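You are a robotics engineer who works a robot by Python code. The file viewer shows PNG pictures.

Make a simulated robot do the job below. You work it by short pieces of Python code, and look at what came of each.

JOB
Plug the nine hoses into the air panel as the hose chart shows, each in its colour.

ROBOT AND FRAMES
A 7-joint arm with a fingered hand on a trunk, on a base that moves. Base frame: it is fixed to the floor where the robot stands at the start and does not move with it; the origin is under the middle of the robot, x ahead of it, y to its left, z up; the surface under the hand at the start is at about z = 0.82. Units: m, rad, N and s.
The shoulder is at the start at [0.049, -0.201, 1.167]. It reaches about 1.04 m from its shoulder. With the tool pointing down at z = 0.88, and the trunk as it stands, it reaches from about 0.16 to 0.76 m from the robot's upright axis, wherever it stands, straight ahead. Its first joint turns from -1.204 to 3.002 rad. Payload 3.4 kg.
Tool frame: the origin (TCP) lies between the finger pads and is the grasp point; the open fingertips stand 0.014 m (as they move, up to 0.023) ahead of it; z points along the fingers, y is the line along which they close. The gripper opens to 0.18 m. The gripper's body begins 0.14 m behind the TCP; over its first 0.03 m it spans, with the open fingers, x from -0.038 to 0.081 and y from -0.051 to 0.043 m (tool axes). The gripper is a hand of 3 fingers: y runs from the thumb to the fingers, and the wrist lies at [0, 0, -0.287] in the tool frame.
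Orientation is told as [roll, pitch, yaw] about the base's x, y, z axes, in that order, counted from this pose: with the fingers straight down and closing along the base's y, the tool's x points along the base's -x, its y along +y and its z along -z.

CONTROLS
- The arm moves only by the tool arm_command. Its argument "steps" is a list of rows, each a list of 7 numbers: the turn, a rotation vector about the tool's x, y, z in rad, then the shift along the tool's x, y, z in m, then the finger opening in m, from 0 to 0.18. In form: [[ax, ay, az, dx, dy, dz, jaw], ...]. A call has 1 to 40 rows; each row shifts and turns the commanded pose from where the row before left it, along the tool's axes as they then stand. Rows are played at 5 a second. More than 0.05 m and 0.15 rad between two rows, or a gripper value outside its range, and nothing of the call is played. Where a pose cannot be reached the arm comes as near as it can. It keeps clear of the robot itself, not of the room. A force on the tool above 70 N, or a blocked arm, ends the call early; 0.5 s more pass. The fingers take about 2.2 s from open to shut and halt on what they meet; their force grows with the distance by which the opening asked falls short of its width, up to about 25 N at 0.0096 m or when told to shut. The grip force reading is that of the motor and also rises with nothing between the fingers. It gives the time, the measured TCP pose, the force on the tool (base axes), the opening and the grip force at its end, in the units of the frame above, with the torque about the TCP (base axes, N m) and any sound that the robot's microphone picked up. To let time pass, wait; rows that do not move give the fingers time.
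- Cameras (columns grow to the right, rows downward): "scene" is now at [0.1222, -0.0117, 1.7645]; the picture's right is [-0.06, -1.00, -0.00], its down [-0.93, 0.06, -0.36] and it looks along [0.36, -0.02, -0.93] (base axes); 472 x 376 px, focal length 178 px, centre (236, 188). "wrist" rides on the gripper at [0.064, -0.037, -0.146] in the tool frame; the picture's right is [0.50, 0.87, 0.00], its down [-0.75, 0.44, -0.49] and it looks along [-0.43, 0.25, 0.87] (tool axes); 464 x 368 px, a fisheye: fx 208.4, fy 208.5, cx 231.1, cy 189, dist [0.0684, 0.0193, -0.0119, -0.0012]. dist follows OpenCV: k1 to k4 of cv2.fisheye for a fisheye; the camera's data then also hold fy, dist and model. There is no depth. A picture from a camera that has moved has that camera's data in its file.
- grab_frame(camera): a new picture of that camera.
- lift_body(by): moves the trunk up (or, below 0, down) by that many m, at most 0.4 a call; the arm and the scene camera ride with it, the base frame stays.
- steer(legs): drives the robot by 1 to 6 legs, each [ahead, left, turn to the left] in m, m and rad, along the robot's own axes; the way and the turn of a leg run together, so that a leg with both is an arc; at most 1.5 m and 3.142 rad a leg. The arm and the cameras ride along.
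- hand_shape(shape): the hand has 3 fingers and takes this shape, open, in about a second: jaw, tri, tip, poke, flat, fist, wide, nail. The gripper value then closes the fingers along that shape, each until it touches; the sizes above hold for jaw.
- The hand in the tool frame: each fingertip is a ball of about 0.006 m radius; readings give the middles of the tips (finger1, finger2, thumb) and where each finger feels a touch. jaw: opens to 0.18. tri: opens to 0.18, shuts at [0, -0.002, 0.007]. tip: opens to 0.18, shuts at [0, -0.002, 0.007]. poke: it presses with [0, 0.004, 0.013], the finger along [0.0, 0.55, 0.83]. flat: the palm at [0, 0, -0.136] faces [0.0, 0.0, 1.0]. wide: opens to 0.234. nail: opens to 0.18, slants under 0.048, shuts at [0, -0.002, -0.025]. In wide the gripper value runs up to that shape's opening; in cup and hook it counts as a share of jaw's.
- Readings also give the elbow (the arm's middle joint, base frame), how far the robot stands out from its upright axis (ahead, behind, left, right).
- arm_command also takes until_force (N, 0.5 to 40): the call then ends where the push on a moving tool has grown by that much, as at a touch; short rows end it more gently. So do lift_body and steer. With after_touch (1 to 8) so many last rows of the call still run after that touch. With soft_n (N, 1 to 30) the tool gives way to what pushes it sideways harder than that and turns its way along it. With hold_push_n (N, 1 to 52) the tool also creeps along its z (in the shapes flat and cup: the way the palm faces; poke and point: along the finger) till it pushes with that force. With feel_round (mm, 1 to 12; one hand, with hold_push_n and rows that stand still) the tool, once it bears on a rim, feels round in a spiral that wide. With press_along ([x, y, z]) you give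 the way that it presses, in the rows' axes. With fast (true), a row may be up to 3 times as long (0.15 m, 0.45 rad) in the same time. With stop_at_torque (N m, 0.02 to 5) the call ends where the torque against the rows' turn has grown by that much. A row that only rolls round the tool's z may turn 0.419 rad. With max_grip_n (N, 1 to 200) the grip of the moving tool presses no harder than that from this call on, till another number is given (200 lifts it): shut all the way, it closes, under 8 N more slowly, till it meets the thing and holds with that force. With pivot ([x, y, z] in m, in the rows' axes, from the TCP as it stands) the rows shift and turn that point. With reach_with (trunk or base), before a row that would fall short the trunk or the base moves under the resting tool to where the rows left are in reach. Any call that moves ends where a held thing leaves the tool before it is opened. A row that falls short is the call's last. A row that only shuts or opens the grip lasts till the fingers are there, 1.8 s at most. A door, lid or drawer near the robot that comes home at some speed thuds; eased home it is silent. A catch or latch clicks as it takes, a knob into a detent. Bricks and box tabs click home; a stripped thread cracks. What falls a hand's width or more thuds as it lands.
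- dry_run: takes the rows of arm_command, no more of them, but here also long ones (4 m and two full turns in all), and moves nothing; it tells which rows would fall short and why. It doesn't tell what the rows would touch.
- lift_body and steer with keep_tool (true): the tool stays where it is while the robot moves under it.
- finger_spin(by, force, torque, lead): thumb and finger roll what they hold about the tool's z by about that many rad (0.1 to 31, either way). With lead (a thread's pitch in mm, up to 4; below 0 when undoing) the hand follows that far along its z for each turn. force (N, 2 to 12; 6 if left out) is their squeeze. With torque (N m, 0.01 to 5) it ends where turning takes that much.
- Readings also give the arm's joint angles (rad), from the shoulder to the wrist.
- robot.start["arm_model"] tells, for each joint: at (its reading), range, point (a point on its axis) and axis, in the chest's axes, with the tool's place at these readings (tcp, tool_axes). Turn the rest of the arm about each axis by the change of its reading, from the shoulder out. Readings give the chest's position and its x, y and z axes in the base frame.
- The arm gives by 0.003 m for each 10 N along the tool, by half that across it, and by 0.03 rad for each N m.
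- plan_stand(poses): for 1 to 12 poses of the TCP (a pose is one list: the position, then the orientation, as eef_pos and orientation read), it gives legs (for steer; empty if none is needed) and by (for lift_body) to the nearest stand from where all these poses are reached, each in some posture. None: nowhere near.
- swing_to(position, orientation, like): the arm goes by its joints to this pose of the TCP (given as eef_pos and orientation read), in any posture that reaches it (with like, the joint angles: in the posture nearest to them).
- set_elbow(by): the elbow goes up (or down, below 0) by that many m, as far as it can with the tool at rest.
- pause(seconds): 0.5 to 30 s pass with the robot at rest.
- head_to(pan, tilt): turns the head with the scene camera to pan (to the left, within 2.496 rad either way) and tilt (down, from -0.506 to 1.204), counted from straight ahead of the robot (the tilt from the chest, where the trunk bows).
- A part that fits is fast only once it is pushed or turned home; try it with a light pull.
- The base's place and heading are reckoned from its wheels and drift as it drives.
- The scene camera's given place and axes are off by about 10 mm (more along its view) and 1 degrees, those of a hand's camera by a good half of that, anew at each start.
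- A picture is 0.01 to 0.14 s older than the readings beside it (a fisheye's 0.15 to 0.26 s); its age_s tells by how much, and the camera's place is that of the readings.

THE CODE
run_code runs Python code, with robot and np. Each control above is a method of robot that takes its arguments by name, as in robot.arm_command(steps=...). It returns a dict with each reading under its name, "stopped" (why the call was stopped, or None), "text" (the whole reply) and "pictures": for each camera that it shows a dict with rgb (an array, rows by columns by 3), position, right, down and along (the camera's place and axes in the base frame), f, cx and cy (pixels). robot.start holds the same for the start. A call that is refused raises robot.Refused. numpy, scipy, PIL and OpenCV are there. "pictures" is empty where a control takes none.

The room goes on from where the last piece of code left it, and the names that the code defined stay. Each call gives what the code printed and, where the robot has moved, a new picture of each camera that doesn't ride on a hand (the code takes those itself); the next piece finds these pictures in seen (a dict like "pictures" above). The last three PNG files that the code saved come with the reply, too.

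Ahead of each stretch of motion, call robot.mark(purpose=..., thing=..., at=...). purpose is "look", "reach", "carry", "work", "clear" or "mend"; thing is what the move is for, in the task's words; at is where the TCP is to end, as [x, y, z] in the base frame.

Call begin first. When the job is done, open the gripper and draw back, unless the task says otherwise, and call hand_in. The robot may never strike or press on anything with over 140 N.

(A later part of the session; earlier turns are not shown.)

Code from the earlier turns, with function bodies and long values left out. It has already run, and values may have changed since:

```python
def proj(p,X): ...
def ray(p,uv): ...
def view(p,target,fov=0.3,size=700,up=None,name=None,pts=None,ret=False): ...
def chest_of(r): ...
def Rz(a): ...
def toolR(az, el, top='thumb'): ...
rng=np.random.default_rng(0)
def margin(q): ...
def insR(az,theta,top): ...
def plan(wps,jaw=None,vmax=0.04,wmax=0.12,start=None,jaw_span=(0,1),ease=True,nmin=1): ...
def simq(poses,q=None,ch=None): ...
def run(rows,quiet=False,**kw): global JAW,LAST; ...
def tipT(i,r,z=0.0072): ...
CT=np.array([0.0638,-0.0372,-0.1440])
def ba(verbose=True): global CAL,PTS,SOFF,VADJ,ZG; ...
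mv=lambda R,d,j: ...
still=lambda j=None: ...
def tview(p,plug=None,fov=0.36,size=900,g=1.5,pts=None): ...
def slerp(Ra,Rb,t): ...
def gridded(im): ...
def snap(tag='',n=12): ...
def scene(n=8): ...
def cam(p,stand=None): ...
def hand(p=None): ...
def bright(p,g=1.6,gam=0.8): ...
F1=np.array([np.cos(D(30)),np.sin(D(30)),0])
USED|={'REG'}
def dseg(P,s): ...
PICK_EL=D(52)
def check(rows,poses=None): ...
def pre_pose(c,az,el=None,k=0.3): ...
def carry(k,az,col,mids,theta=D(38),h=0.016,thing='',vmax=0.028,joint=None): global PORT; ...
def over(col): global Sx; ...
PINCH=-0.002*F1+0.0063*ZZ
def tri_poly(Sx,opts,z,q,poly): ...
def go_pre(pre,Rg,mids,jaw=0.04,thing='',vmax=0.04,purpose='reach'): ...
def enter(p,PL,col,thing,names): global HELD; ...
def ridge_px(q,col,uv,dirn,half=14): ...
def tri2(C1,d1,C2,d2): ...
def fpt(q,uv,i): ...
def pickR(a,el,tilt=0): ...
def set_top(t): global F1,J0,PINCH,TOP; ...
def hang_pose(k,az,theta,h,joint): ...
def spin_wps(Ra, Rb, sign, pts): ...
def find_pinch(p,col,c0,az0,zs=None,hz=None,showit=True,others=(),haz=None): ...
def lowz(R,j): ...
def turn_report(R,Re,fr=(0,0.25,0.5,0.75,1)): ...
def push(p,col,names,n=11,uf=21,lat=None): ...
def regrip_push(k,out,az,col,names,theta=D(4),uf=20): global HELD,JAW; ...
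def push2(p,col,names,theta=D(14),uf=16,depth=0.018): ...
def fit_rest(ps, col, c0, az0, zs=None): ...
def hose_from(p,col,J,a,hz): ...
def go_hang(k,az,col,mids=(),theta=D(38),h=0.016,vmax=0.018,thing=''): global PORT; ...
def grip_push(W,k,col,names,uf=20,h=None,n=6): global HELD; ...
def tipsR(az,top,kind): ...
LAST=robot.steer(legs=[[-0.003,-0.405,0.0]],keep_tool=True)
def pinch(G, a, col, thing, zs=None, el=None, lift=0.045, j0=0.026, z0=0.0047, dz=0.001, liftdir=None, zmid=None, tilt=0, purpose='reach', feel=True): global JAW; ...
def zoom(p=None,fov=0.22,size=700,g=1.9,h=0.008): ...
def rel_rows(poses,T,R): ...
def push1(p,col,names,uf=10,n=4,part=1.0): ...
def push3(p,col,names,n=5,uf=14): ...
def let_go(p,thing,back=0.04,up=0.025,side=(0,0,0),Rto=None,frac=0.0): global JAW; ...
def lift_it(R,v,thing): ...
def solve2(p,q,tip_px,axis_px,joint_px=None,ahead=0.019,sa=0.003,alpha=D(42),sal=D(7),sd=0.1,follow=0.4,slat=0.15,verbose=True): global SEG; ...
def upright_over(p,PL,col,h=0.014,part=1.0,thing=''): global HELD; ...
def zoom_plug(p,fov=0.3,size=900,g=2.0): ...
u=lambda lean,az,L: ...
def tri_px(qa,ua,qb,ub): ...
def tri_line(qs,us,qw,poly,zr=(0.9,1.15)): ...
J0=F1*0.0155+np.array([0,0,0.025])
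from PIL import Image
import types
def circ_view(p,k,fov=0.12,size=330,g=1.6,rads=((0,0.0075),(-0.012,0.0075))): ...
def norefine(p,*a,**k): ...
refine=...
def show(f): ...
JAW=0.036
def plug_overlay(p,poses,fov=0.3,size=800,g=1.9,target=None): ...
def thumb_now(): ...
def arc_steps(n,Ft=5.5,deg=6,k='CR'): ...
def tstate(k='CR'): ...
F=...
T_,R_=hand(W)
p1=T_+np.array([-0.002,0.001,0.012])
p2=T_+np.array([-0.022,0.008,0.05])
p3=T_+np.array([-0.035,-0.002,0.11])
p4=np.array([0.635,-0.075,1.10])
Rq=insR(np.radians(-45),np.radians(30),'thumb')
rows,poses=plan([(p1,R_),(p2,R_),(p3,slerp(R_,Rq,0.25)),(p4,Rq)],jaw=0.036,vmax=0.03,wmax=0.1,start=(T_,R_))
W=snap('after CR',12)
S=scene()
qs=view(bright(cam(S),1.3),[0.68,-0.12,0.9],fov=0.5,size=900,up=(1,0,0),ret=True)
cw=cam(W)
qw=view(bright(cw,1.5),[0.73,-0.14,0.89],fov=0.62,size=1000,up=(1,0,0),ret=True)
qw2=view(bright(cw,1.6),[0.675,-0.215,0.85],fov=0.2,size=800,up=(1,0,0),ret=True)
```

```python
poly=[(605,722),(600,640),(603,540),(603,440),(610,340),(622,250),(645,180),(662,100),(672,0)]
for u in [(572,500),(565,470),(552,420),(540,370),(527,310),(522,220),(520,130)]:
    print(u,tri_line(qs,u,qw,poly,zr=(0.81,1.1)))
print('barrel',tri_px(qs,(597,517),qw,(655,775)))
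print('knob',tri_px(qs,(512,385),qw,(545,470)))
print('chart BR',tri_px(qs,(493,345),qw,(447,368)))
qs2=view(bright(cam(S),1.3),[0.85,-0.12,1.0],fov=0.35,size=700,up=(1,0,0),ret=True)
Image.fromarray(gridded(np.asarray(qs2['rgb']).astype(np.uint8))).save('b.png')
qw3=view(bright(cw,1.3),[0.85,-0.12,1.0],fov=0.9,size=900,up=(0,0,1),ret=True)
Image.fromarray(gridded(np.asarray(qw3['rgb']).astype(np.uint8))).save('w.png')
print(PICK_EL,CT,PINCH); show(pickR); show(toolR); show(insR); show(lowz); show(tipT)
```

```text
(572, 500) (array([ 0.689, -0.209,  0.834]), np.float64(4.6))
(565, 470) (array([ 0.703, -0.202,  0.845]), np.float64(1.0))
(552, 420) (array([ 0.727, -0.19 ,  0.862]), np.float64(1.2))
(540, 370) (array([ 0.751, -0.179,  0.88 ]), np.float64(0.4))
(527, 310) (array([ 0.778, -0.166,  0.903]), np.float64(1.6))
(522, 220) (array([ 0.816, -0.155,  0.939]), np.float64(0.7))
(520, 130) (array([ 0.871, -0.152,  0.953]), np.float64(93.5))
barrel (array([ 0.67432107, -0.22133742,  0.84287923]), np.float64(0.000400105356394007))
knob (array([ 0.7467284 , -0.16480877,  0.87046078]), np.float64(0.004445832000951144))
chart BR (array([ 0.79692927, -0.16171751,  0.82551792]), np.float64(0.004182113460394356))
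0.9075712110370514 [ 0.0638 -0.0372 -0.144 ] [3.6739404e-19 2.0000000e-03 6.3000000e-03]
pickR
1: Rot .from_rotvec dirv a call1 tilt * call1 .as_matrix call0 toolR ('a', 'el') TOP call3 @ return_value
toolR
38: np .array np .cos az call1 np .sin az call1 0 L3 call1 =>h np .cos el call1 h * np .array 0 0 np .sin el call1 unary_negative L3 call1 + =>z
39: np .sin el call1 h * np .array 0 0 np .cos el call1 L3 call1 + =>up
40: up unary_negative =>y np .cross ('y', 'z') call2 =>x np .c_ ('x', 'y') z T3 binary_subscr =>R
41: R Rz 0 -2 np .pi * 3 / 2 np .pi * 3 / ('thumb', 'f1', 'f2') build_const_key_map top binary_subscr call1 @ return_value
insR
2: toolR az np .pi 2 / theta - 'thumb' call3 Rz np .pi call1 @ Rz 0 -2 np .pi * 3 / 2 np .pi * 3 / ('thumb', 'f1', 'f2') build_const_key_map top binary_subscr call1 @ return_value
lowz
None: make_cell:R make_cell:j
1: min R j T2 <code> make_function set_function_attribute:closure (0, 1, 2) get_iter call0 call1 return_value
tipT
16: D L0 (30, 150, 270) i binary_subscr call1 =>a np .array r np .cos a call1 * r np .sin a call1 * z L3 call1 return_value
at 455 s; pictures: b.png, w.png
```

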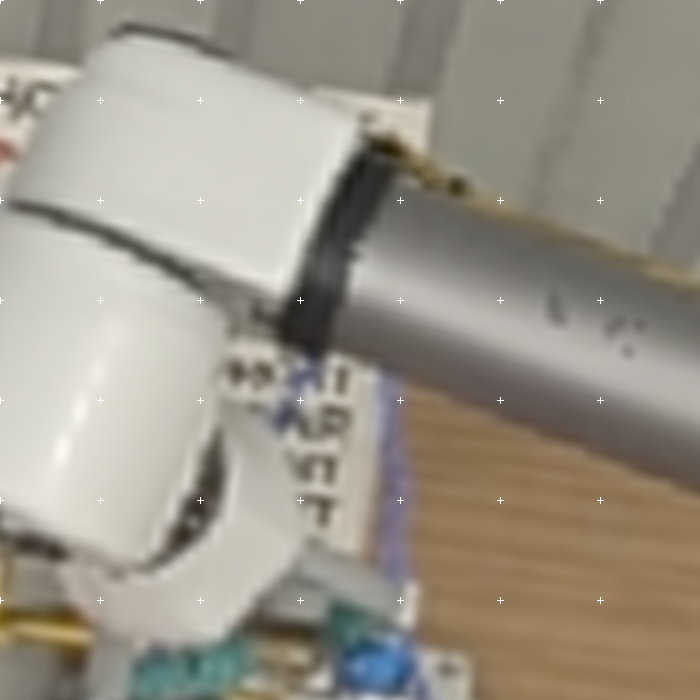

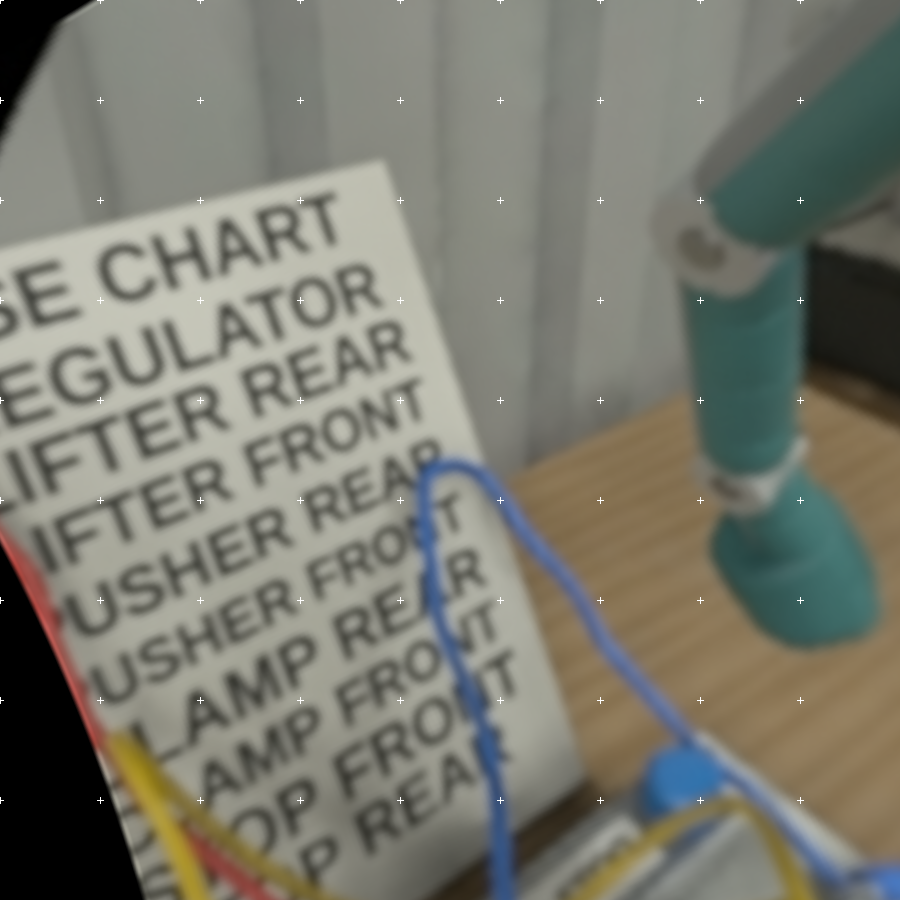

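```python
def airR(f,tilt,alpha=np.radians(44),top='thumb'):
    f=np.array(f,float); f/=np.linalg.norm(f)
    n=np.array([0,0,1.])-f*f[2]; n/=np.linalg.norm(n)
    l=np.cross(n,f)   # left of the plug's direction
    n2=np.cos(tilt)*n+np.sin(tilt)*l
    z=np.cos(alpha)*f-np.sin(alpha)*n2
    up=np.cos(alpha)*n2+np.sin(alpha)*f
    y=-up; x=np.cross(y,z)
    return np.c_[x,y,z]@Rz({'thumb':0,'f1':-2*np.pi/3,'f2':2*np.pi/3}[top])
fdir=-np.array([0.74,0.36,0.55]); fdir/=np.linalg.norm(fdir)
Rg=airR(fdir,np.radians(27)); print(Rg.round(3))
Jt=np.array([0.689,-0.209,0.836]); Gp=Jt-fdir*0.024
Tg=Gp-Rg@PINCH
pre=Tg-Rg[:,2]*0.05
print(Gp,pre)
T_,R_=hand(W)
wps=[(np.array([0.655,-0.16,1.085]),slerp(R_,Rg,0.35)),(np.array([0.70,-0.225,1.0]),slerp(R_,Rg,0.8)),(pre+np.array([0,0,0.025]),Rg),(pre,Rg),(Tg,Rg)]
rows,poses=plan(wps,jaw=0.03,vmax=0.04,wmax=0.12,start=(T_,R_))
check(rows,poses)
r=robot.dry_run(steps=[list(map(float,x)) for x in rows]); print(r['text'][:600])
print('wrist',Tg-Rg[:,2]*0.287,'cam',Tg+Rg@CT)
turn_report(Rg,insR(np.radians(-40),np.radians(43),'thumb'))
show(simq); show(check)
```

```text
[[-0.617  0.697 -0.366]
 [ 0.691  0.702  0.172]
 [ 0.377 -0.147 -0.914]]
[ 0.70694306 -0.20027095  0.84933605] [ 0.72618286 -0.2113822   0.90110535]
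19 would fall short: row 13, 14, 15, 16, 17 (row 13: joint 6, 7 at its end (1 is at the shoulder); short by 0.02 m and 0.122 rad; another posture of the arm reaches the last pose; with reach_with the robot looks for a place from which the rows are in reach) | model: end [ 1.46  0.6  -1.32  0.82 -1.53  1.89 -3.  ] err 0.2193
would fall short: row 13, 14, 15, 16, 17 (row 13: joint 6, 7 at its end (1 is at the shoulder); short by 0.02 m and 0.122 rad; another posture of the arm reaches the last pose; with reach_with the robot looks for a place from which the rows are in reach)
fingertips at the last pose, as now bent (base frame): [[0.701, -0.179, 0.855], [0.727, -0.208, 0.839], [0.688, -0.22, 0.853]]
wrist [ 0.81304057 -0.25224472  1.11779636] cam [ 0.69537274 -0.20963105  1.01659539]
t 0.00 body az  -25 el  66 | hose exit az   25 el  35 | cam [-0.01 -0.01  0.16]
t 0.25 body az  -69 el  80 | hose exit az   13 el  46 | cam [-0.05  0.02  0.15]
t 0.50 body az -171 el  77 | hose exit az    1 el  60 | cam [-0.07  0.06  0.13]
t 0.75 body az  157 el  62 | hose exit az  -10 el  75 | cam [-0.07  0.1   0.11]
t 1.00 body az  140 el  47 | hose exit az  -40 el  90 | cam [-0.06  0.13  0.08]
simq
35: q pop_jump_if_not_none:to L1 np .array LAST 'joint angles' binary_subscr call1 jump_forward:to L2 q =>('q', 'ch') copy pop_jump_if_true:to L3 chest_of LAST call1 =>ch L0 =>out
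36: poses get_iter for_iter:to L5 unpack_sequence =>('p', 'R')
37: ik ('p', 'R') ('ch', 'q') 16 call5 unpack_sequence =>('q', 'e') out .append ('q', 'e') T2 call1 jump_backward:to L4
36: end_for
38: out return_value
check
12: robot .dry_run rows None 40 binary_slice ('steps',) call1 'text' binary_subscr .split '\n' call1 =>('t', 't') get_iter l swap L0 swap get_iter for_iter:to L3 =>('l', 'l') .startswith 'fingertips' call1 pop_jump_if_false:to L2 jump_backward:to L1 l list_append jump_backward:to L1 end_for =>t =>l
13: poses pop_jump_if_none:to L4 simq poses call1 =>('qs', 't') .append 'model: end %s err %.4f' qs -1 binary_subscr 0 binary_subscr .round 2 call1 max <code> make_function qs get_iter call0 call1 T2 % call1
14: print len rows call1 ' | ' .join t call1 call2 t 0 binary_subscr .startswith 'every row' call1 return_value
None: swap
12: swap =>l reraise
at 455 s; pictures: scene
```

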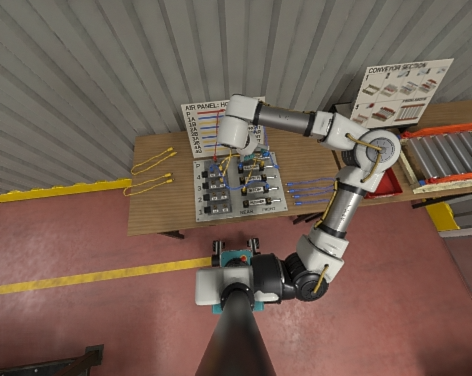

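```python
print(np.round(rng,2))
ch=chest_of(LAST)
def margin(q): 
    r=np.array(rng); return np.minimum(q-r[:,0],r[:,1]-q).min()
def try_path(wps,start,q=None):
    rows,poses=plan(wps,jaw=0.03,vmax=0.04,wmax=0.12,start=start)
    qs_=simq(poses,q=q)
    return qs_[-1][0],max(e for _,e in qs_),min(margin(qq) for qq,_ in qs_)
for top in ['thumb','f1','f2']:
  for tl in [0,15,27]:
    for al in [44,52]:
        Rg=airR(fdir,np.radians(tl),np.radians(al),top); Tg=Gp-Rg@PINCH; pre=Tg-Rg[:,2]*0.05
        wps=[(np.array([0.655,-0.16,1.085]),slerp(R_,Rg,0.35)),(np.array([0.70,-0.225,1.0]),slerp(R_,Rg,0.8)),(pre,Rg),(Tg,Rg)]
        q1,e1,m1=try_path(wps,(T_,R_))
        s=f'{top} tilt {tl} al {al}: q {q1.round(2)} err {e1:.3f} marg {m1:.2f} wrist {(Tg-Rg[:,2]*0.287).round(2)}'
        if e1<0.01:
            for hd in [-45,-15,20]:
                Re=insR(np.radians(hd),np.radians(43),top); Te=PTS['3A']+np.array([0,0,0.082])
                w2=[(Tg+np.array([0,-0.01,0.08]),slerp(Rg,Re,0.1)),(np.array([0.68,-0.12,1.08]),slerp(Rg,Re,0.5)),(np.array([0.61,0.08,1.09]),slerp(Rg,Re,0.9)),(Te,Re)]
                q2,e2,m2=try_path(w2,(Tg,Rg),q1); s+=f' | {hd}: e {e2:.3f} m {m2:.2f}'
        print(s)
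```

```text
Traceback (most recent call last):
  File "code244", line 1, in <module>
    print(np.round(rng,2))
          ~~~~~~~~^^^^^^^
TypeError: unsupported operand type(s) for *: 'numpy.random._generator.Generator' and 'float'
at 455 s; pictures: none, as the robot has not moved
```

```python
am=robot.start['arm_model']
JR=np.array([j['range'] for j in (am['joints'] if 'joints' in am else am)]) if not (isinstance(am,dict) and 'range' in am) else np.array(am['range'])
print(JR)
ch=chest_of(LAST)
def margin(q): 
    return np.minimum(q-JR[:,0],JR[:,1]-q).min()
def try_path(wps,start,q=None):
    rows,poses=plan(wps,jaw=0.03,vmax=0.04,wmax=0.12,start=start)
    qs_=simq(poses,q=q)
    return qs_[-1][0],max(e for _,e in qs_),min(margin(qq) for qq,_ in qs_)
for top in ['thumb','f1','f2']:
  for tl in [0,15,27]:
    for al in [44,52]:
        Rg=airR(fdir,np.radians(tl),np.radians(al),top); Tg=Gp-Rg@PINCH; pre=Tg-Rg[:,2]*0.05
        wps=[(np.array([0.655,-0.16,1.085]),slerp(R_,Rg,0.35)),(np.array([0.70,-0.225,1.0]),slerp(R_,Rg,0.8)),(pre,Rg),(Tg,Rg)]
        q1,e1,m1=try_path(wps,(T_,R_))
        s=f'{top} tilt {tl} al {al}: q {q1.round(2)} err {e1:.3f} marg {m1:.2f} wrist {(Tg-Rg[:,2]*0.287).round(2)}'
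        if e1<0.01:
            for hd in [-45,-15,20]:
                Re=insR(np.radians(hd),np.radians(43),top); Te=PTS['3A']+np.array([0,0,0.082])
                w2=[(Tg+np.array([0,-0.01,0.08]),slerp(Rg,Re,0.1)),(np.array([0.68,-0.12,1.08]),slerp(Rg,Re,0.5)),(np.array([0.61,0.08,1.09]),slerp(Rg,Re,0.9)),(Te,Re)]
                q2,e2,m2=try_path(w2,(Tg,Rg),q1); s+=f' | {hd}: e {e2:.3f} m {m2:.2f}'
        print(s)
```

```text
[[-1.15192  2.96706]
 [-0.40143  2.56563]
 [-2.56563  2.56563]
 [ 0.03491  2.51327]
 [-2.86234  2.86234]
 [-2.00713  2.00713]
 [-3.00197  3.00197]]
thumb tilt 0 al 44: q [ 1.67  0.66 -1.7   1.15 -1.5   1.68 -3.  ] err 0.037 marg 0.00 wrist [ 0.76 -0.17  1.14]
thumb tilt 0 al 52: q [ 1.69  0.77 -1.7   1.32 -1.51  1.54 -3.  ] err 0.017 marg 0.00 wrist [ 0.72 -0.19  1.14]
thumb tilt 15 al 44: q [ 1.52  0.65 -1.44  1.   -1.53  1.8  -3.  ] err 0.133 marg 0.00 wrist [ 0.79 -0.22  1.13]
thumb tilt 15 al 52: q [ 1.47  0.76 -1.35  1.15 -1.53  1.69 -3.  ] err 0.114 marg 0.00 wrist [ 0.75 -0.24  1.14]
thumb tilt 27 al 44: q [ 1.46  0.6  -1.32  0.82 -1.53  1.89 -3.  ] err 0.218 marg 0.00 wrist [ 0.81 -0.25  1.12]
thumb tilt 27 al 52: q [ 1.37  0.71 -1.18  0.97 -1.53  1.81 -3.  ] err 0.195 marg 0.00 wrist [ 0.78 -0.28  1.12]
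f1 tilt 0 al 44: q [ 1.77  0.63 -1.89  1.14 -1.38  1.59  1.06] err 0.000 marg 0.16 wrist [ 0.76 -0.17  1.14] | -45: e 0.105 m 0.00 | -15: e 0.025 m 0.00 | 20: e 0.000 m 0.32
f1 tilt 0 al 52: q [ 1.76  0.75 -1.83  1.3  -1.44  1.48  1.12] err 0.000 marg 0.20 wrist [ 0.73 -0.19  1.14] | -45: e 0.105 m 0.00 | -15: e 0.023 m 0.00 | 20: e 0.000 m 0.32
f1 tilt 15 al 44: q [ 1.72  0.64 -1.87  0.99 -1.23  1.63  0.74] err 0.000 marg 0.12 wrist [ 0.79 -0.22  1.13] | -45: e 0.105 m 0.00 | -15: e 0.024 m 0.00 | 20: e 0.000 m 0.32
f1 tilt 15 al 52: q [ 1.71  0.76 -1.81  1.15 -1.26  1.51  0.79] err 0.000 marg 0.16 wrist [ 0.76 -0.24  1.13] | -45: e 0.105 m 0.00 | -15: e 0.022 m 0.00 | 20: e 0.000 m 0.32
f1 tilt 27 al 44: q [ 1.67  0.6  -1.87  0.81 -1.12  1.71  0.47] err 0.000 marg 0.06 wrist [ 0.82 -0.25  1.12] | -45: e 0.105 m 0.00 | -15: e 0.023 m 0.00 | 20: e 0.000 m 0.29
f1 tilt 27 al 52: q [ 1.66  0.72 -1.81  0.97 -1.11  1.58  0.51] err 0.000 marg 0.11 wrist [ 0.79 -0.28  1.12] | -45: e 0.105 m 0.00 | -15: e 0.021 m 0.00 | 20: e 0.000 m 0.32
f2 tilt 0 al 44: q [ 1.77  0.63 -1.88  1.14 -1.38  1.59 -1.02] err 0.000 marg 0.24 wrist [ 0.76 -0.17  1.14] | -45: e 0.000 m 0.15 | -15: e 0.000 m 0.35 | 20: e 0.000 m 0.33
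f2 tilt 0 al 52: q [ 1.76  0.75 -1.82  1.31 -1.45  1.49 -0.96] err 0.000 marg 0.27 wrist [ 0.73 -0.19  1.14] | -45: e 0.000 m 0.16 | -15: e 0.000 m 0.35 | 20: e 0.000 m 0.33
f2 tilt 15 al 44: q [ 1.71  0.64 -1.85  1.   -1.24  1.63 -1.35] err 0.000 marg 0.24 wrist [ 0.79 -0.22  1.13] | -45: e 0.000 m 0.16 | -15: e 0.000 m 0.34 | 20: e 0.000 m 0.33
f2 tilt 15 al 52: q [ 1.7   0.76 -1.78  1.16 -1.27  1.52 -1.3 ] err 0.000 marg 0.27 wrist [ 0.76 -0.24  1.14] | -45: e 0.000 m 0.16 | -15: e 0.000 m 0.35 | 20: e 0.000 m 0.33
f2 tilt 27 al 44: q [ 1.67  0.6  -1.84  0.83 -1.13  1.71 -1.61] err 0.000 marg 0.21 wrist [ 0.81 -0.25  1.12] | -45: e 0.000 m 0.16 | -15: e 0.000 m 0.29 | 20: e 0.000 m 0.28
f2 tilt 27 al 52: q [ 1.65  0.73 -1.78  0.98 -1.13  1.59 -1.57] err 0.000 marg 0.27 wrist [ 0.78 -0.28  1.12] | -45: e 0.000 m 0.16 | -15: e 0.000 m 0.35 | 20: e 0.000 m 0.33
at 455 s; pictures: none, as the robot has not moved
```

```python
set_top('f1')
print(F1,PINCH,J0)
Rg=airR(fdir,np.radians(24),np.radians(47),'f1'); Tg=Gp-Rg@PINCH; pre=Tg-Rg[:,2]*0.045
print('cam',(pre+Rg@CT).round(3),'pre',pre.round(3))
turn_report(R_,Rg)
wps=[(np.array([0.65,-0.16,1.09]),slerp(R_,Rg,0.35)),(np.array([0.695,-0.23,1.01]),slerp(R_,Rg,0.8)),(pre+np.array([0.003,-0.008,0.03]),slerp(R_,Rg,0.97)),(pre,Rg)]
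rows,poses=plan(wps,jaw=0.034,vmax=0.04,wmax=0.125,start=(T_,R_))
if check(rows,poses):
    robot.mark(purpose='reach',thing='blue hose for 3A',at=[float(x) for x in Tg])
    run(rows+[still(0.034)]*3,quiet=True); print(LAST['stopped'],LAST.get('mean force'),LAST['joint angles'])
    Wold=W
    W=snap('pre',16); refine(W)
    Image.fromarray(np.clip(np.asarray(bright(W,1.3)['rgb']),0,255).astype(np.uint8)).resize((1160,920),Image.LANCZOS).save('w.png')
    qw4=view(bright(cam(W),1.6),Gp+np.array([-0.01,-0.005,-0.005]),fov=0.36,size=900,up=(1,0,0),ret=True)
    Image.fromarray(gridded(np.asarray(qw4['rgb']).astype(np.uint8))).save('z.png')
    print(proj(qw4,Jt),proj(qw4,Gp))
```

```text
[0.8660254 0.5       0.       ] [-0.00173205 -0.001       0.0063    ] [0.00822724 0.00475    0.0205    ]
cam [ 0.777 -0.308  1.014] pre [ 0.721 -0.211  0.897]
t 0.00 body az  135 el  60 | hose exit az  174 el  31 | cam [-0.03  0.12  0.11]
t 0.25 body az  100 el  63 | hose exit az  138 el  32 | cam [0.05 0.1  0.11]
t 0.50 body az   62 el  66 | hose exit az  101 el  35 | cam [0.1  0.05 0.12]
t 0.75 body az   17 el  69 | hose exit az   62 el  38 | cam [ 0.1  -0.03  0.12]
t 1.00 body az  -31 el  69 | hose exit az   22 el  41 | cam [ 0.06 -0.1   0.12]
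24 every row is in reach | model: end [ 1.76  0.64 -1.88  0.86 -1.1   1.7   0.52] err 0.0000
None [0.08, 0.38, 0.17] [1.888, 0.614, -2.166, 0.927, -0.901, 1.6, 0.501]
ports ['LF'] adj [ 0.7  0.5 -0.2  0.1 -0.5 -0.9] rms px 0.08
[529.8360021  507.06040755] [372.75890109 353.15903   ]
at 460 s; pictures: scene, w.png, z.png
```

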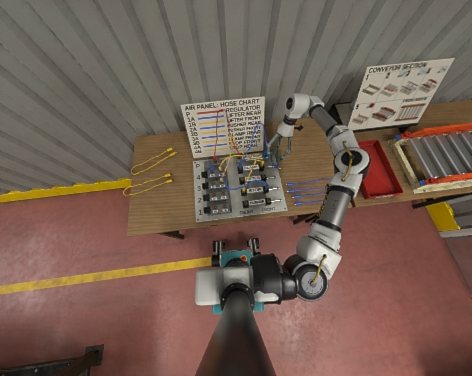

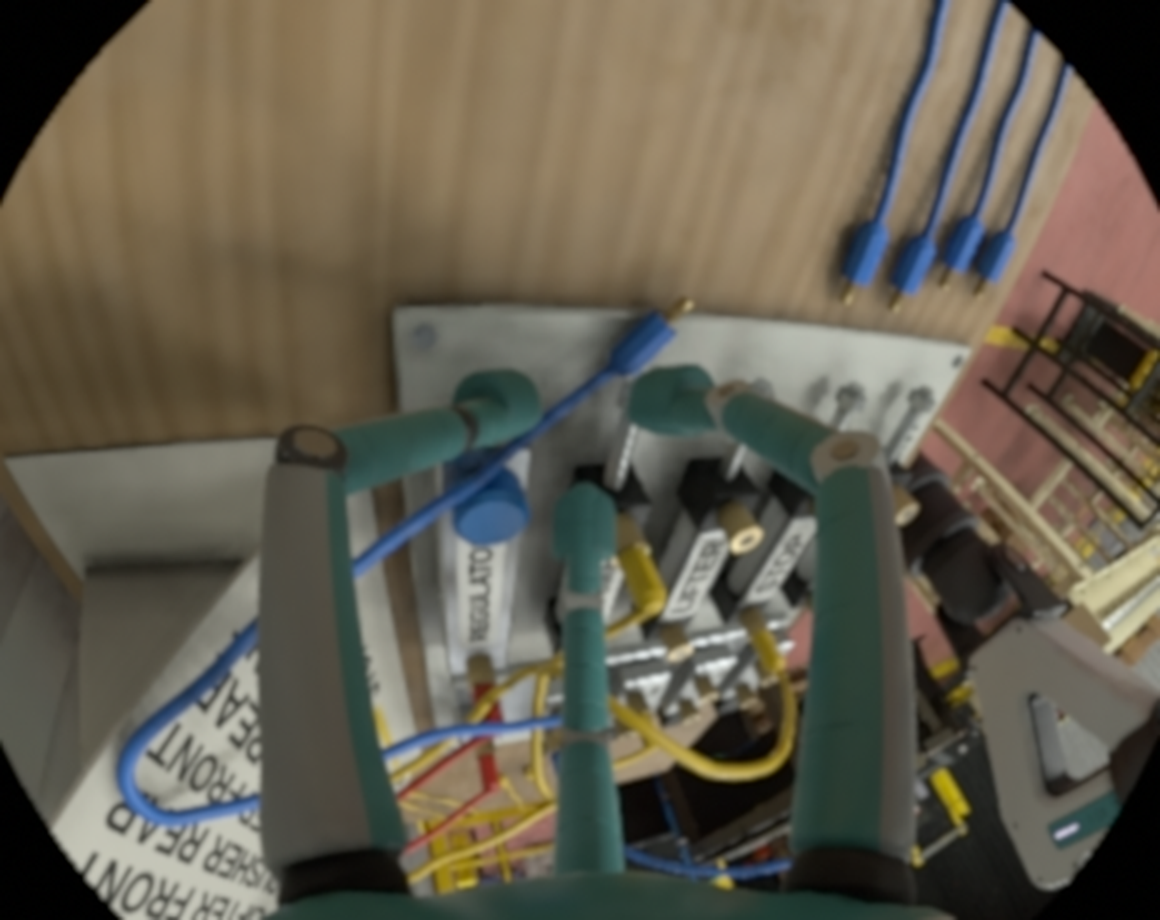

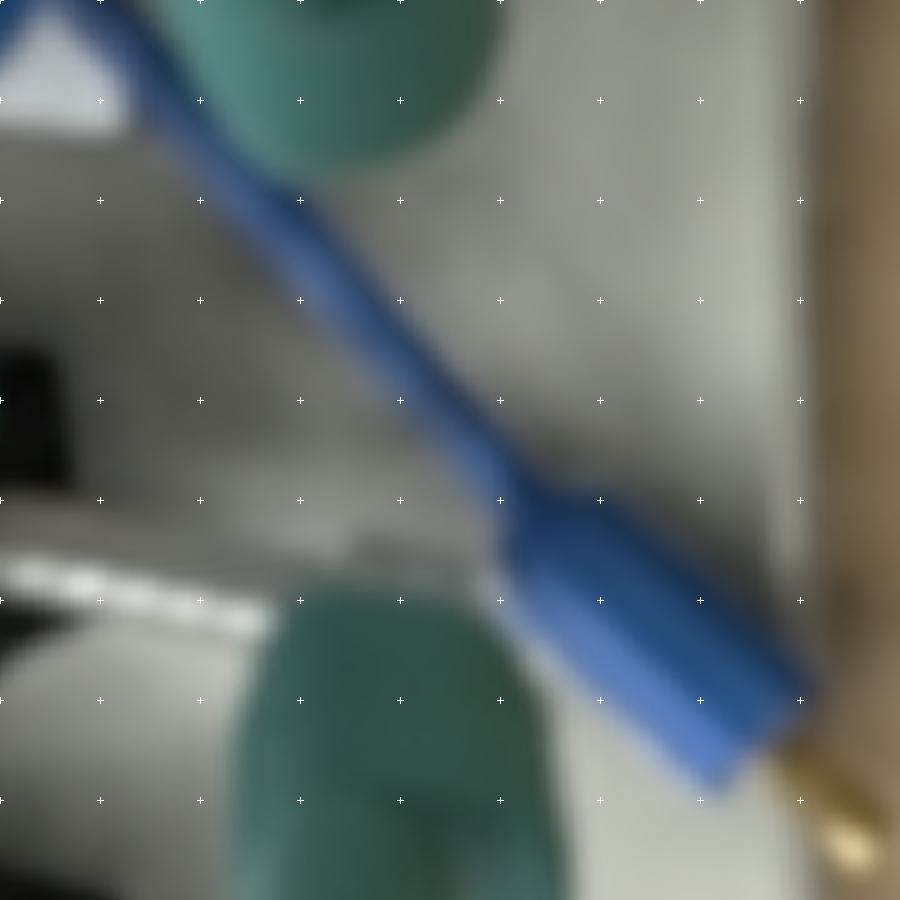

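```python
for u in [(515,478),(440,385),(370,305),(290,220),(200,125),(110,20)]:
    print(u,tri_line(qw4,u,qw,poly,zr=(0.81,0.9)), tri_line(qw4,u,qw2,[(290,300),(272,265),(278,150),(290,0)],zr=(0.81,0.9)))
print('barrel',tri_px(qw4,(660,640),qw2,(405,425)))
def at_z(q,u,z):
    C=np.array(q['position']); d=ray(q,u); return C+d*(z-C[2])/d[2]
for u in [(850,845),(765,745),(560,545),(515,478)]: print(u,at_z(qw4,u,0.8345).round(4))
print('nut',at_z(qw4,(410,610),0.846).round(4))
T_,R_=hand(W)
for t in LAST['fingertips']: print((T_+R_@np.array(t)).round(4))
```

```text
(515, 478) (array([ 0.692, -0.208,  0.837]), np.float64(0.5)) (array([ 0.692, -0.207,  0.836]), np.float64(0.7))
(440, 385) (array([ 0.703, -0.203,  0.843]), np.float64(1.4)) (array([ 0.702, -0.203,  0.843]), np.float64(2.2))
(370, 305) (array([ 0.711, -0.199,  0.848]), np.float64(1.9)) (array([ 0.711, -0.2  ,  0.849]), np.float64(1.9))
(290, 220) (array([ 0.72 , -0.195,  0.854]), np.float64(1.5)) (array([ 0.72 , -0.195,  0.854]), np.float64(22.0))
(200, 125) (array([ 0.729, -0.191,  0.861]), np.float64(0.6)) (array([ 0.728, -0.189,  0.858]), np.float64(116.6))
(110, 20) (array([ 0.739, -0.187,  0.868]), np.float64(1.5)) (array([ 0.737, -0.183,  0.862]), np.float64(218.0))
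barrel (array([ 0.6766901 , -0.22428685,  0.83649061]), np.float64(0.004783925635791478))
(850, 845) [ 0.662  -0.2426  0.8345]
(765, 745) [ 0.6699 -0.2336  0.8345]
(560, 545) [ 0.6851 -0.2115  0.8345]
(515, 478) [ 0.6909 -0.2065  0.8345]
nut [ 0.6806 -0.2019  0.846 ]
[ 0.7027 -0.2244  0.8937]
[ 0.715  -0.187   0.8962]
[ 0.74   -0.2169  0.8821]
at 460 s; pictures: none, as the robot has not moved
```

```python
Jt=np.array([0.691,-0.2075,0.836]); fdir=-np.array([0.784,0.335,0.523]); Gp=Jt-fdir*0.0205
Rg=airR(fdir,np.radians(24),np.radians(47),'f1'); Tg=Gp-Rg@PINCH
rows,poses=plan([(Tg-Rg[:,2]*0.018,Rg),(Tg,Rg)],jaw=0.025,vmax=0.012,wmax=0.1,start=(T_,R_))
for r in rows: r[6]=0.025
if check(rows,poses):
    robot.mark(purpose='reach',thing='blue hose for 3A',at=[float(x) for x in Tg])
    run(rows+[still(0.025)]*2,quiet=True); print(LAST['stopped'],LAST.get('mean force'),LAST.get('touch'),LAST['eef_pos'],Tg.round(4))
    if not LAST['stopped'] and np.linalg.norm(LAST['mean force'])<2.5:
        run([still(0.020),still(0.0155),still(0.011),still(0.007),still(0.003),still(0.003)],quiet=True)
        print(LAST['stopped'],LAST['gripper_width'],LAST['grasp_force'],LAST['contact_force'],LAST['fingertips'],LAST.get('touch'),JAW)
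W=snap('pinched',12)
tview(W,fov=0.6,size=700,g=1.5)
```

```text
6 every row is in reach | model: end [ 1.69  0.65 -1.87  0.91 -1.12  1.65  0.6 ] err 0.0000
None [0.41, -0.28, 0.83] [[0.0163, 0.0091, 0.0135], None, None] [0.7081, -0.2034, 0.8539] [ 0.7076 -0.203   0.8529]
None 0.012 25.0 [-0.9, -0.8, 2.7] [[0.0056, 0.0033, 0.0052], [-0.0048, 0.0028, 0.004], [0.0003, -0.0094, 0.0048]] None 0.003
at 464 s; pictures: scene
```

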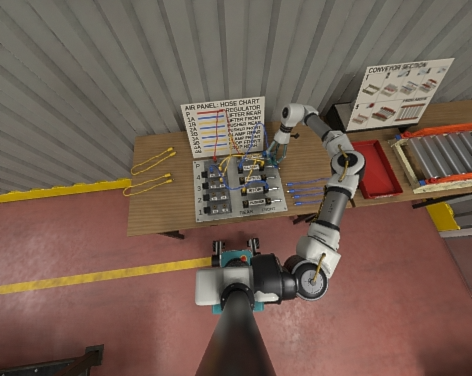

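```python
T_,R_=hand(W)
v=np.array([0.006,-0.016,0.05])
robot.mark(purpose='carry',thing='blue hose to 3A',at=[float(x) for x in PTS['3A']+[0,0,0.082]])
run([mv(R_,v*w,JAW) for w in (0.15,0.33,0.34,0.18)]+[still(),still()],quiet=True)
print(LAST['stopped'],LAST['gripper_width'],LAST['grasp_force'],LAST['mean force'],LAST['fingertips'])
W=snap('lifted',12)
Image.fromarray(tview(W,fov=0.6,size=700,g=1.5)['rgb']).save('a.png')
T_,R_=hand(W)
turn_report(R_,insR(np.radians(0),np.radians(43),'f1'))
show(carry); show(hang_pose); show(push2)
```

```text
None 0.012 24.8 [0.06, 0.07, -0.11] [[0.0055, 0.0024, 0.0049], [-0.0048, 0.0028, 0.004], [0.0003, -0.0094, 0.0048]]
t 0.00 body az  -29 el  68 | hose exit az   19 el  39 | cam [ 0.06 -0.1   0.12]
t 0.25 body az  -74 el  77 | hose exit az   13 el  52 | cam [ 0.01 -0.1   0.13]
t 0.50 body az -139 el  73 | hose exit az    7 el  66 | cam [-0.04 -0.1   0.12]
t 0.75 body az -166 el  61 | hose exit az    1 el  80 | cam [-0.09 -0.08  0.11]
t 1.00 body az -180 el  47 | hose exit az -180 el  86 | cam [-0.13 -0.06  0.08]
carry
5: k =>PORT hand call0 unpack_sequence =>('T', 'R') hang_pose ('k', 'az') ('theta', 'h') joint pop_jump_if_not_none:to L1 J0 jump_forward:to L2 joint call5 unpack_sequence =>('pe', 'Re')
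6: mids get_iter m swap L0 swap get_iter for_iter:to L4 =>m np .array m None 3 binary_slice float call2 slerp ('R', 'Re') m 3 binary_subscr call3 T2 list_append jump_backward:to L3 end_for swap =>m pe L0 (0, 0, 0.012) + slerp ('R', 'Re') 0.98 call3 T2 ('pe', 'Re') T2 L2 + =>wps
7: plan ('wps', 'T') R T2 vmax 0.11 ('start', 'vmax', 'wmax') call4 unpack_sequence =>rows =>poses
8: check rows poses call2 pop_jump_if_true:to L5 return_const:None
9: robot .mark 'carry' ('thing', 'pe') get_iter v swap L0 swap get_iter for_iter:to L7 =>v float v call1 list_append jump_backward:to L6 end_for swap =>v ('purpose', 'thing', 'at') call3
10: run rows still call0 L1 3 * + True ('quiet',) call2 print LAST 'stopped' binary_subscr 'w' LAST 'gripper_width' binary_subscr 'grip' LAST 'grasp_force' binary_subscr 'F' LAST .get 'mean force' call1 call7
11: over col call1 return_value
None: swap
6: swap =>m reraise
None: swap
9: swap =>v reraise
hang_pose
5: insR ('az', 'theta') TOP call3 =>R PTS k binary_subscr 0 0 h JL + L3 + ('R', 'joint') @ - R T2 return_value
push2
2: hand p call1 unpack_sequence =>('T', 'R') ('T', 'R') PINCH @ + =>('pw', 'R') None None build_slice 2 T2 binary_subscr =>z np .arctan2 z 1 binary_subscr z 0 binary_subscr call2 =>az np .arccos z 2 binary_subscr unary_negative call1 =>th np .cross z L0 (0, 0, -1.0) call2 =>('ax', 'ax') np .linalg .norm ax call1 /= =>ax
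3: L0 =>rows 4 =>('n', 'T') R =>Rp =>Tp
4: range 1 n 1 + call2 get_iter for_iter:to L2 =>i
5: Rot .from_rotvec ('ax', 'th') theta - * i * n / call1 .as_matrix call0 R @ =>Rn pw 0 0 -0.001 i * L3 + Rn PINCH @ - =>Tn
6: rows .append L0 Rot .from_matrix Rp .T Rn @ call1 .as_rotvec call0 Rp .T Tn Tp - @ JAW list_append call1 Tn Rn =>Rp =>Tp jump_backward:to L1
4: end_for
7: rows get_iter r v swap L0 swap get_iter for_iter:to L6 =>r r get_iter v swap L0 swap get_iter for_iter:to L5 =>v float v call1 list_append jump_backward:to L4 end_for swap =>v list_append jump_backward:to L3 end_for swap =>v =>r mv Rp L0 (0, 0, -0.002) JAW call3 L1 int depth 0.002 / call1 * + =>rows
8: check rows call1 pop_jump_if_true:to L7 p return_value
9: run rows still call0 still call0 L2 + True uf ('quiet', 'until_force') call3 print LAST 'stopped' binary_subscr LAST .get 'mean force' call1 LAST 'contact_force' binary_subscr LAST 'gripper_width' binary_subscr LAST 'grasp_force' binary_subscr 'HEARD' LAST .get 'heard' call1 call7
10: LAST .get 'heard' call1 'snap' compare_op:bool(==) pop_jump_if_false:to L8 USED .add PORT call1
11: prog PORT ' push' + ('names', 'col') ('names', 'col') call3 =>W hand W call1 unpack_sequence =>('T', 'R') print 'pinch-port' ('T', 'R') PINCH @ + PTS PORT binary_subscr - 1000 * .round 1 call1 LAST 'fingertips' binary_subscr call3 W return_value
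None: swap
7: swap =>v reraise
None: swap
7: swap =>v =>r reraise
at 467 s; pictures: scene, a.png
```

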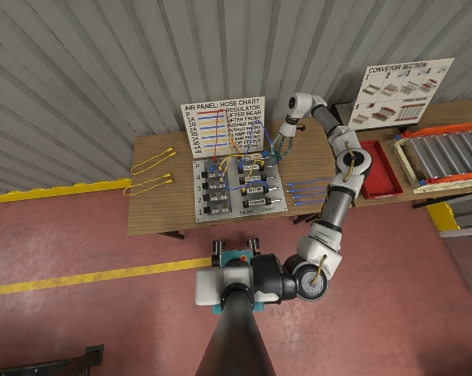

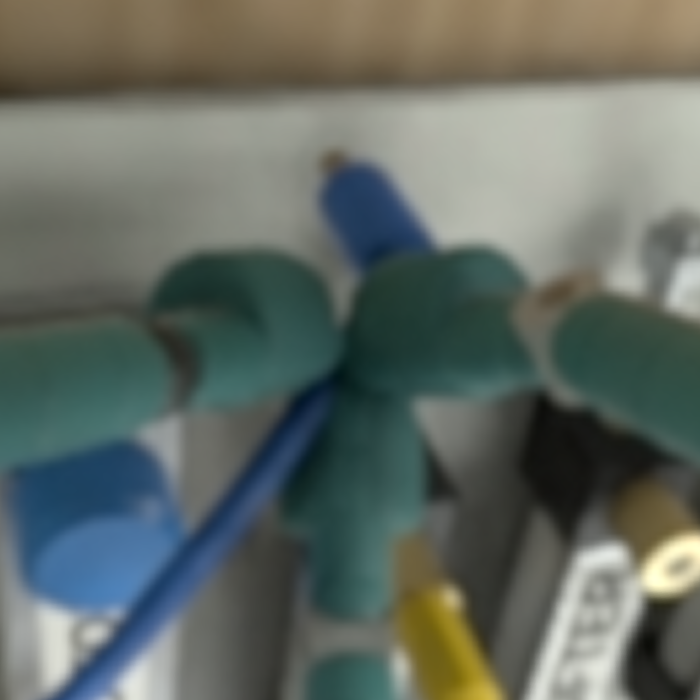

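```python
J0=F1*0.0155+np.array([0,0,0.024])
W_=carry('3A',np.radians(0),'b',[(0.705,-0.205,1.0,0.25),(0.675,-0.125,1.09,0.55),(0.632,0.025,1.11,0.85),(0.59,0.128,1.07,1.0)],theta=np.radians(43),thing='blue hose to 3A')
HELD=None
qz=zoom_plug(W_)
```

```text
24 every row is in reach | model: end [ 1.94  0.13 -1.66  2.06 -2.06  1.66  2.98] err 0.0000
None w 0.012 grip 25.2 F [0.04, -0.23, -0.56]
ports ['1A', '2A', '2B', '3A'] adj [ 0.7 -1.1 -0.4 -0.7 -0.4  0.1] rms px 0.11
hole [650. 263.] expected ball [520. 378.] joint [226. 678.]
at 473 s; pictures: scene, s.png, z.png
```

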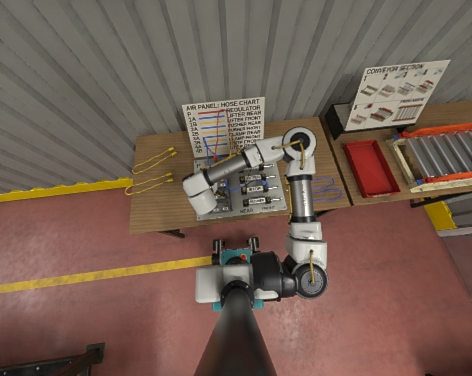

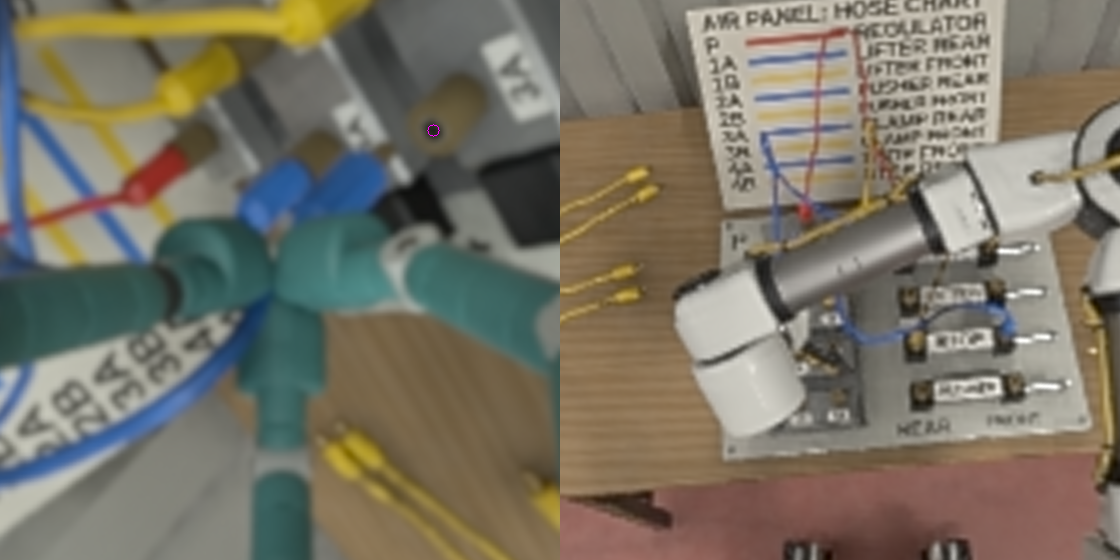

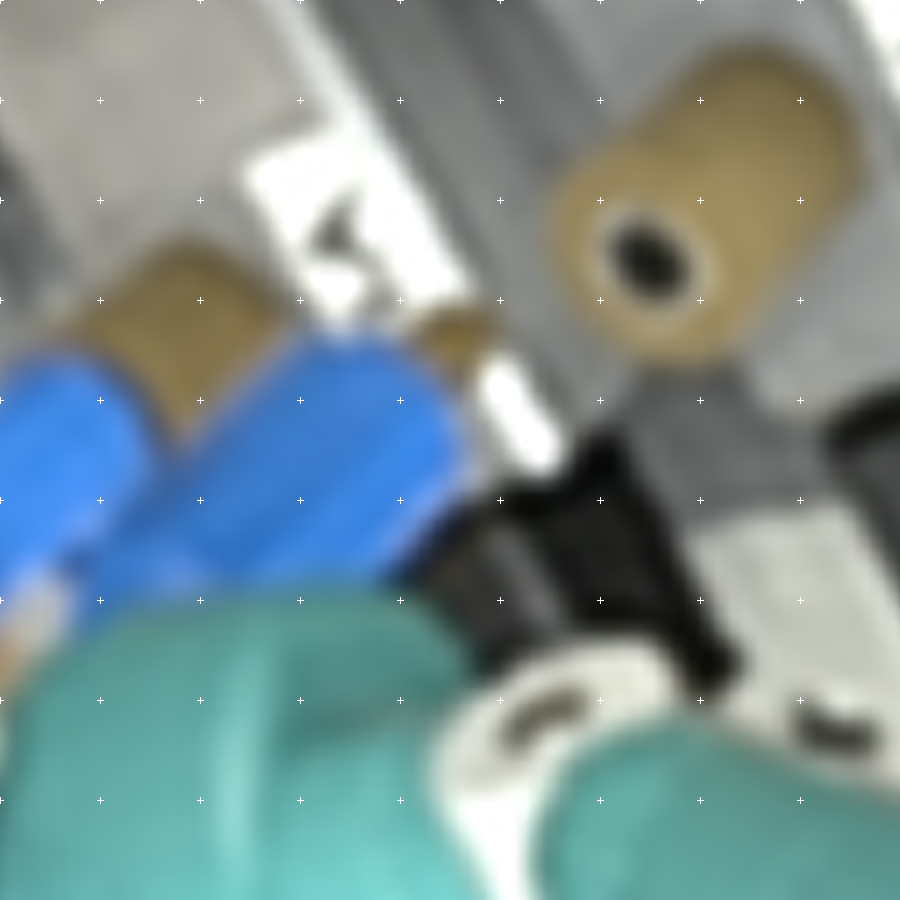

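```python
print(LAST['joint angles'],LAST["joints allow a turn about the tool's z of"])
PL=solve2(W_,qz,(457,343),(203,595),ahead=0.024,follow=0.3)
print(PL)
show(solve2); show(enter)
for c_ in solve2.__code__.co_consts:
    if isinstance(c_,types.CodeType): show(types.FunctionType(c_,globals(),closure=tuple(types.CellType() for _ in c_.co_freevars)))
```

```text
[1.958, 0.106, -1.719, 2.049, -2.054, 1.613, 3.016] [0.175, -6.109]
seg 24.4 mm alpha 38 lat -0.16 seg dir [ 0.08 -0.16 -0.98] dir [ 0.015 -0.007 -1.   ] tip-port [ 5.5 -4.1 15.5] sd [2.6 1.2 2.7] cost 1.7
(array([0.59183427, 0.13574348, 0.9254276 ]), array([ 0.01517271, -0.00682992, -0.99986156]))
solve2
None: make_cell:q make_cell:tip_px make_cell:axis_px make_cell:joint_px make_cell:ahead make_cell:sa make_cell:alpha make_cell:sal make_cell:sd make_cell:follow make_cell:slat make_cell:R make_cell:T make_cell:V make_cell:un
3: hand p call1 unpack_sequence =>T =>R JL PINL - BL 2 / - =>JC np .cross L0 (0, 0, 1.0) F1 call2 =>V
4: R T V T3 <code> make_function set_function_attribute:closure =>un
6: ahead alpha axis_px follow joint_px q sa sal sd slat tip_px un T12 <code> make_function set_function_attribute:closure =>r
10: least_squares r ahead alpha 0 0 0 L5 L0 (0.001, 0.05, 0.05, 0.05, 0.05) ('x_scale',) call3 =>('o', 'o') .x =>x un x call1 unpack_sequence =>j =>d =>s j d JC * + =>c s =>SEG
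11: np .linalg .inv o .jac .T o .jac @ call1 =>C un T1 <code> make_function set_function_attribute:closure =>f np .array range 5 call1 get_iter i swap L0 swap get_iter for_iter:to L2 =>i f x np .eye 5 call1 i binary_subscr 1e-05 * + call1 f x call1 - 1e-05 / list_append jump_backward:to L1 end_for swap =>i call1 .T =>Jt
12: print 'seg %.1f mm alpha %.0f lat %.2f' x 0 binary_subscr 1000 * np .degrees x 1 binary_subscr call1 x 2 binary_subscr T3 % 'seg dir' s .round 2 call1 'dir' d .round 3 call1 'tip-port' j d JL * + PTS PORT binary_subscr - 1000 * .round 1 call1 'sd' np .sqrt np .diag Jt C @ Jt .T @ call1 call1 1000 * .round 1 call1 'cost' round 2 o .cost * 1 call2 call11 c d T2 return_value
None: swap
11: swap =>i reraise
enter
4: hand p call1 unpack_sequence =>('T', 'R') toT ('PL', 'T') R call3 =>HELD
5: robot .mark 'work' ('thing', 'T') PTS PORT binary_subscr + L0 (0, 0, 0.014) - PL 0 binary_subscr PL 1 binary_subscr BL 2 / PINL + * + - get_iter v swap L0 swap get_iter for_iter:to L2 =>v float v call1 list_append jump_backward:to L1 end_for swap =>v ('purpose', 'thing', 'at') call3
6: run enter_rows ('p', 'PL') call2 still call0 still call0 L2 + True ('quiet',) call2 print LAST 'stopped' binary_subscr LAST .get 'mean force' call1 LAST 'gripper_width' binary_subscr LAST 'grasp_force' binary_subscr call4
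7: prog PORT ' enter' + ('names', 'col') ('names', 'col') call3 return_value
None: swap
5: swap =>v reraise
un
None: copy_free_vars
5: np .sin x 1 binary_subscr call1 F1 * np .cos x 1 binary_subscr call1 np .array L0 (0, 0, 1.0) call1 * + x 2 binary_subscr V * + =>('s', 's') np .linalg .norm s call1 /= =>s T R PINCH ('s', 'x') 0 binary_subscr * + @ + =>j np .array x 3 binary_subscr x 4 binary_subscr -1.0 L3 call1 =>('d', 'd') np .linalg .norm d call1 /= =>('d', 'j') d R s @ T3 return_value
r
None: copy_free_vars
7: un x call1 unpack_sequence =>('j', 'd') =>s proj q ('j', 'd') JL 0.002 - * + call2 =>a proj q j call2 =>b np .array ('b', 'a') - 1 binary_subscr unary_negative ('b', 'a') - 0 binary_subscr L2 call1 np .linalg .norm ('b', 'a') - call1 / =>n q 'f' binary_subscr 1820 / =>k
8: np .r_ a np .array tip_px call1 - 3 k * / np .array axis_px call1 a - n @ 5 k * / x 0 binary_subscr ahead - sa / x 1 binary_subscr alpha - sal / x 2 binary_subscr slat / x 3 None binary_slice follow s None 2 binary_slice * s 2 binary_subscr unary_negative / - sd / T6 binary_subscr =>out
9: joint_px pop_jump_if_not_none:to L1 out return_value np .r_ ('out', 'b') np .array joint_px call1 - 10 k * / T2 binary_subscr return_value
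<lambda>
None: copy_free_vars
11: <code> make_function un x call1 call0 return_value
at 473 s; pictures: none, as the robot has not moved
```

```python
NM=['1A','2A','2B','1B']
W=enter(W_,PL,'b','blue hose into 3A',NM)
zoom(W,fov=0.26)
print(LAST['joint angles'])
```

```text
None [-0.08, -0.01, 1.86] 0.0117 25.2
if rigid: tip-port [ 1.   0.7 -2.1]
hole px [402. 299.] per mm x,y,z [[-9.2, 1.8], [5.3, 10.5], [-6.3, 6.2]]
[1.869, 0.093, -1.693, 2.051, -2.126, 1.676, 3.011]
at 475 s; pictures: scene, a.png, z.png
```

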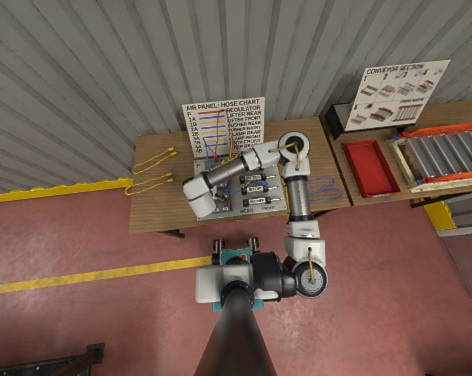

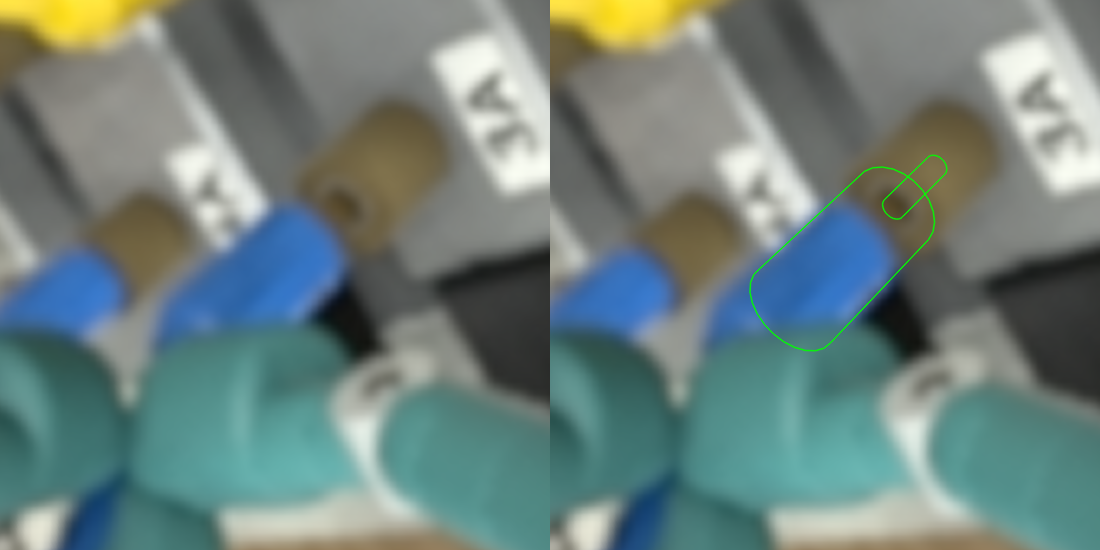

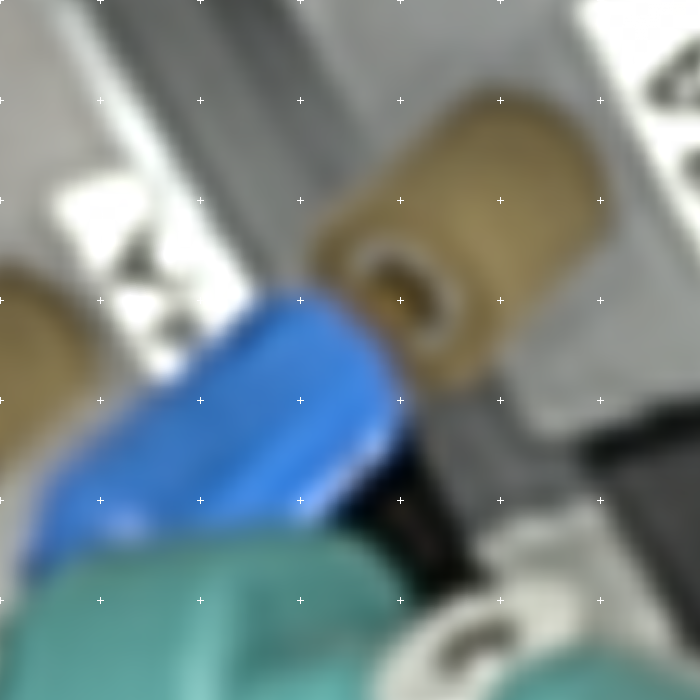

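```python
W=push1(W,'b',NM,n=4)
zoom(W,fov=0.3,h=0.014)
print(LAST['joint angles'])
```

```text
lean 4.7 [-1.8  4.8 61.9]
7 every row is in reach
None [-0.63, 0.35, 4.54] [-1.3, 1.4, 4.1] 0.0119 25.0 HEARD None
if rigid: tip-port [  0.1   1.7 -11.6]
pinch-port [-0.6  0.6 52.6] [[0.0038, 0.0015, 0.0049], [-0.0048, 0.0028, 0.004], [0.0003, -0.0094, 0.0048]]
hole px [425. 256.] per mm x,y,z [[-8.2, 1.7], [5.3, 8.8], [-5.1, 6.4]]
[1.827, 0.166, -1.674, 2.091, -2.162, 1.625, 3.021]
at 477 s; pictures: scene, a.png, z.png
```

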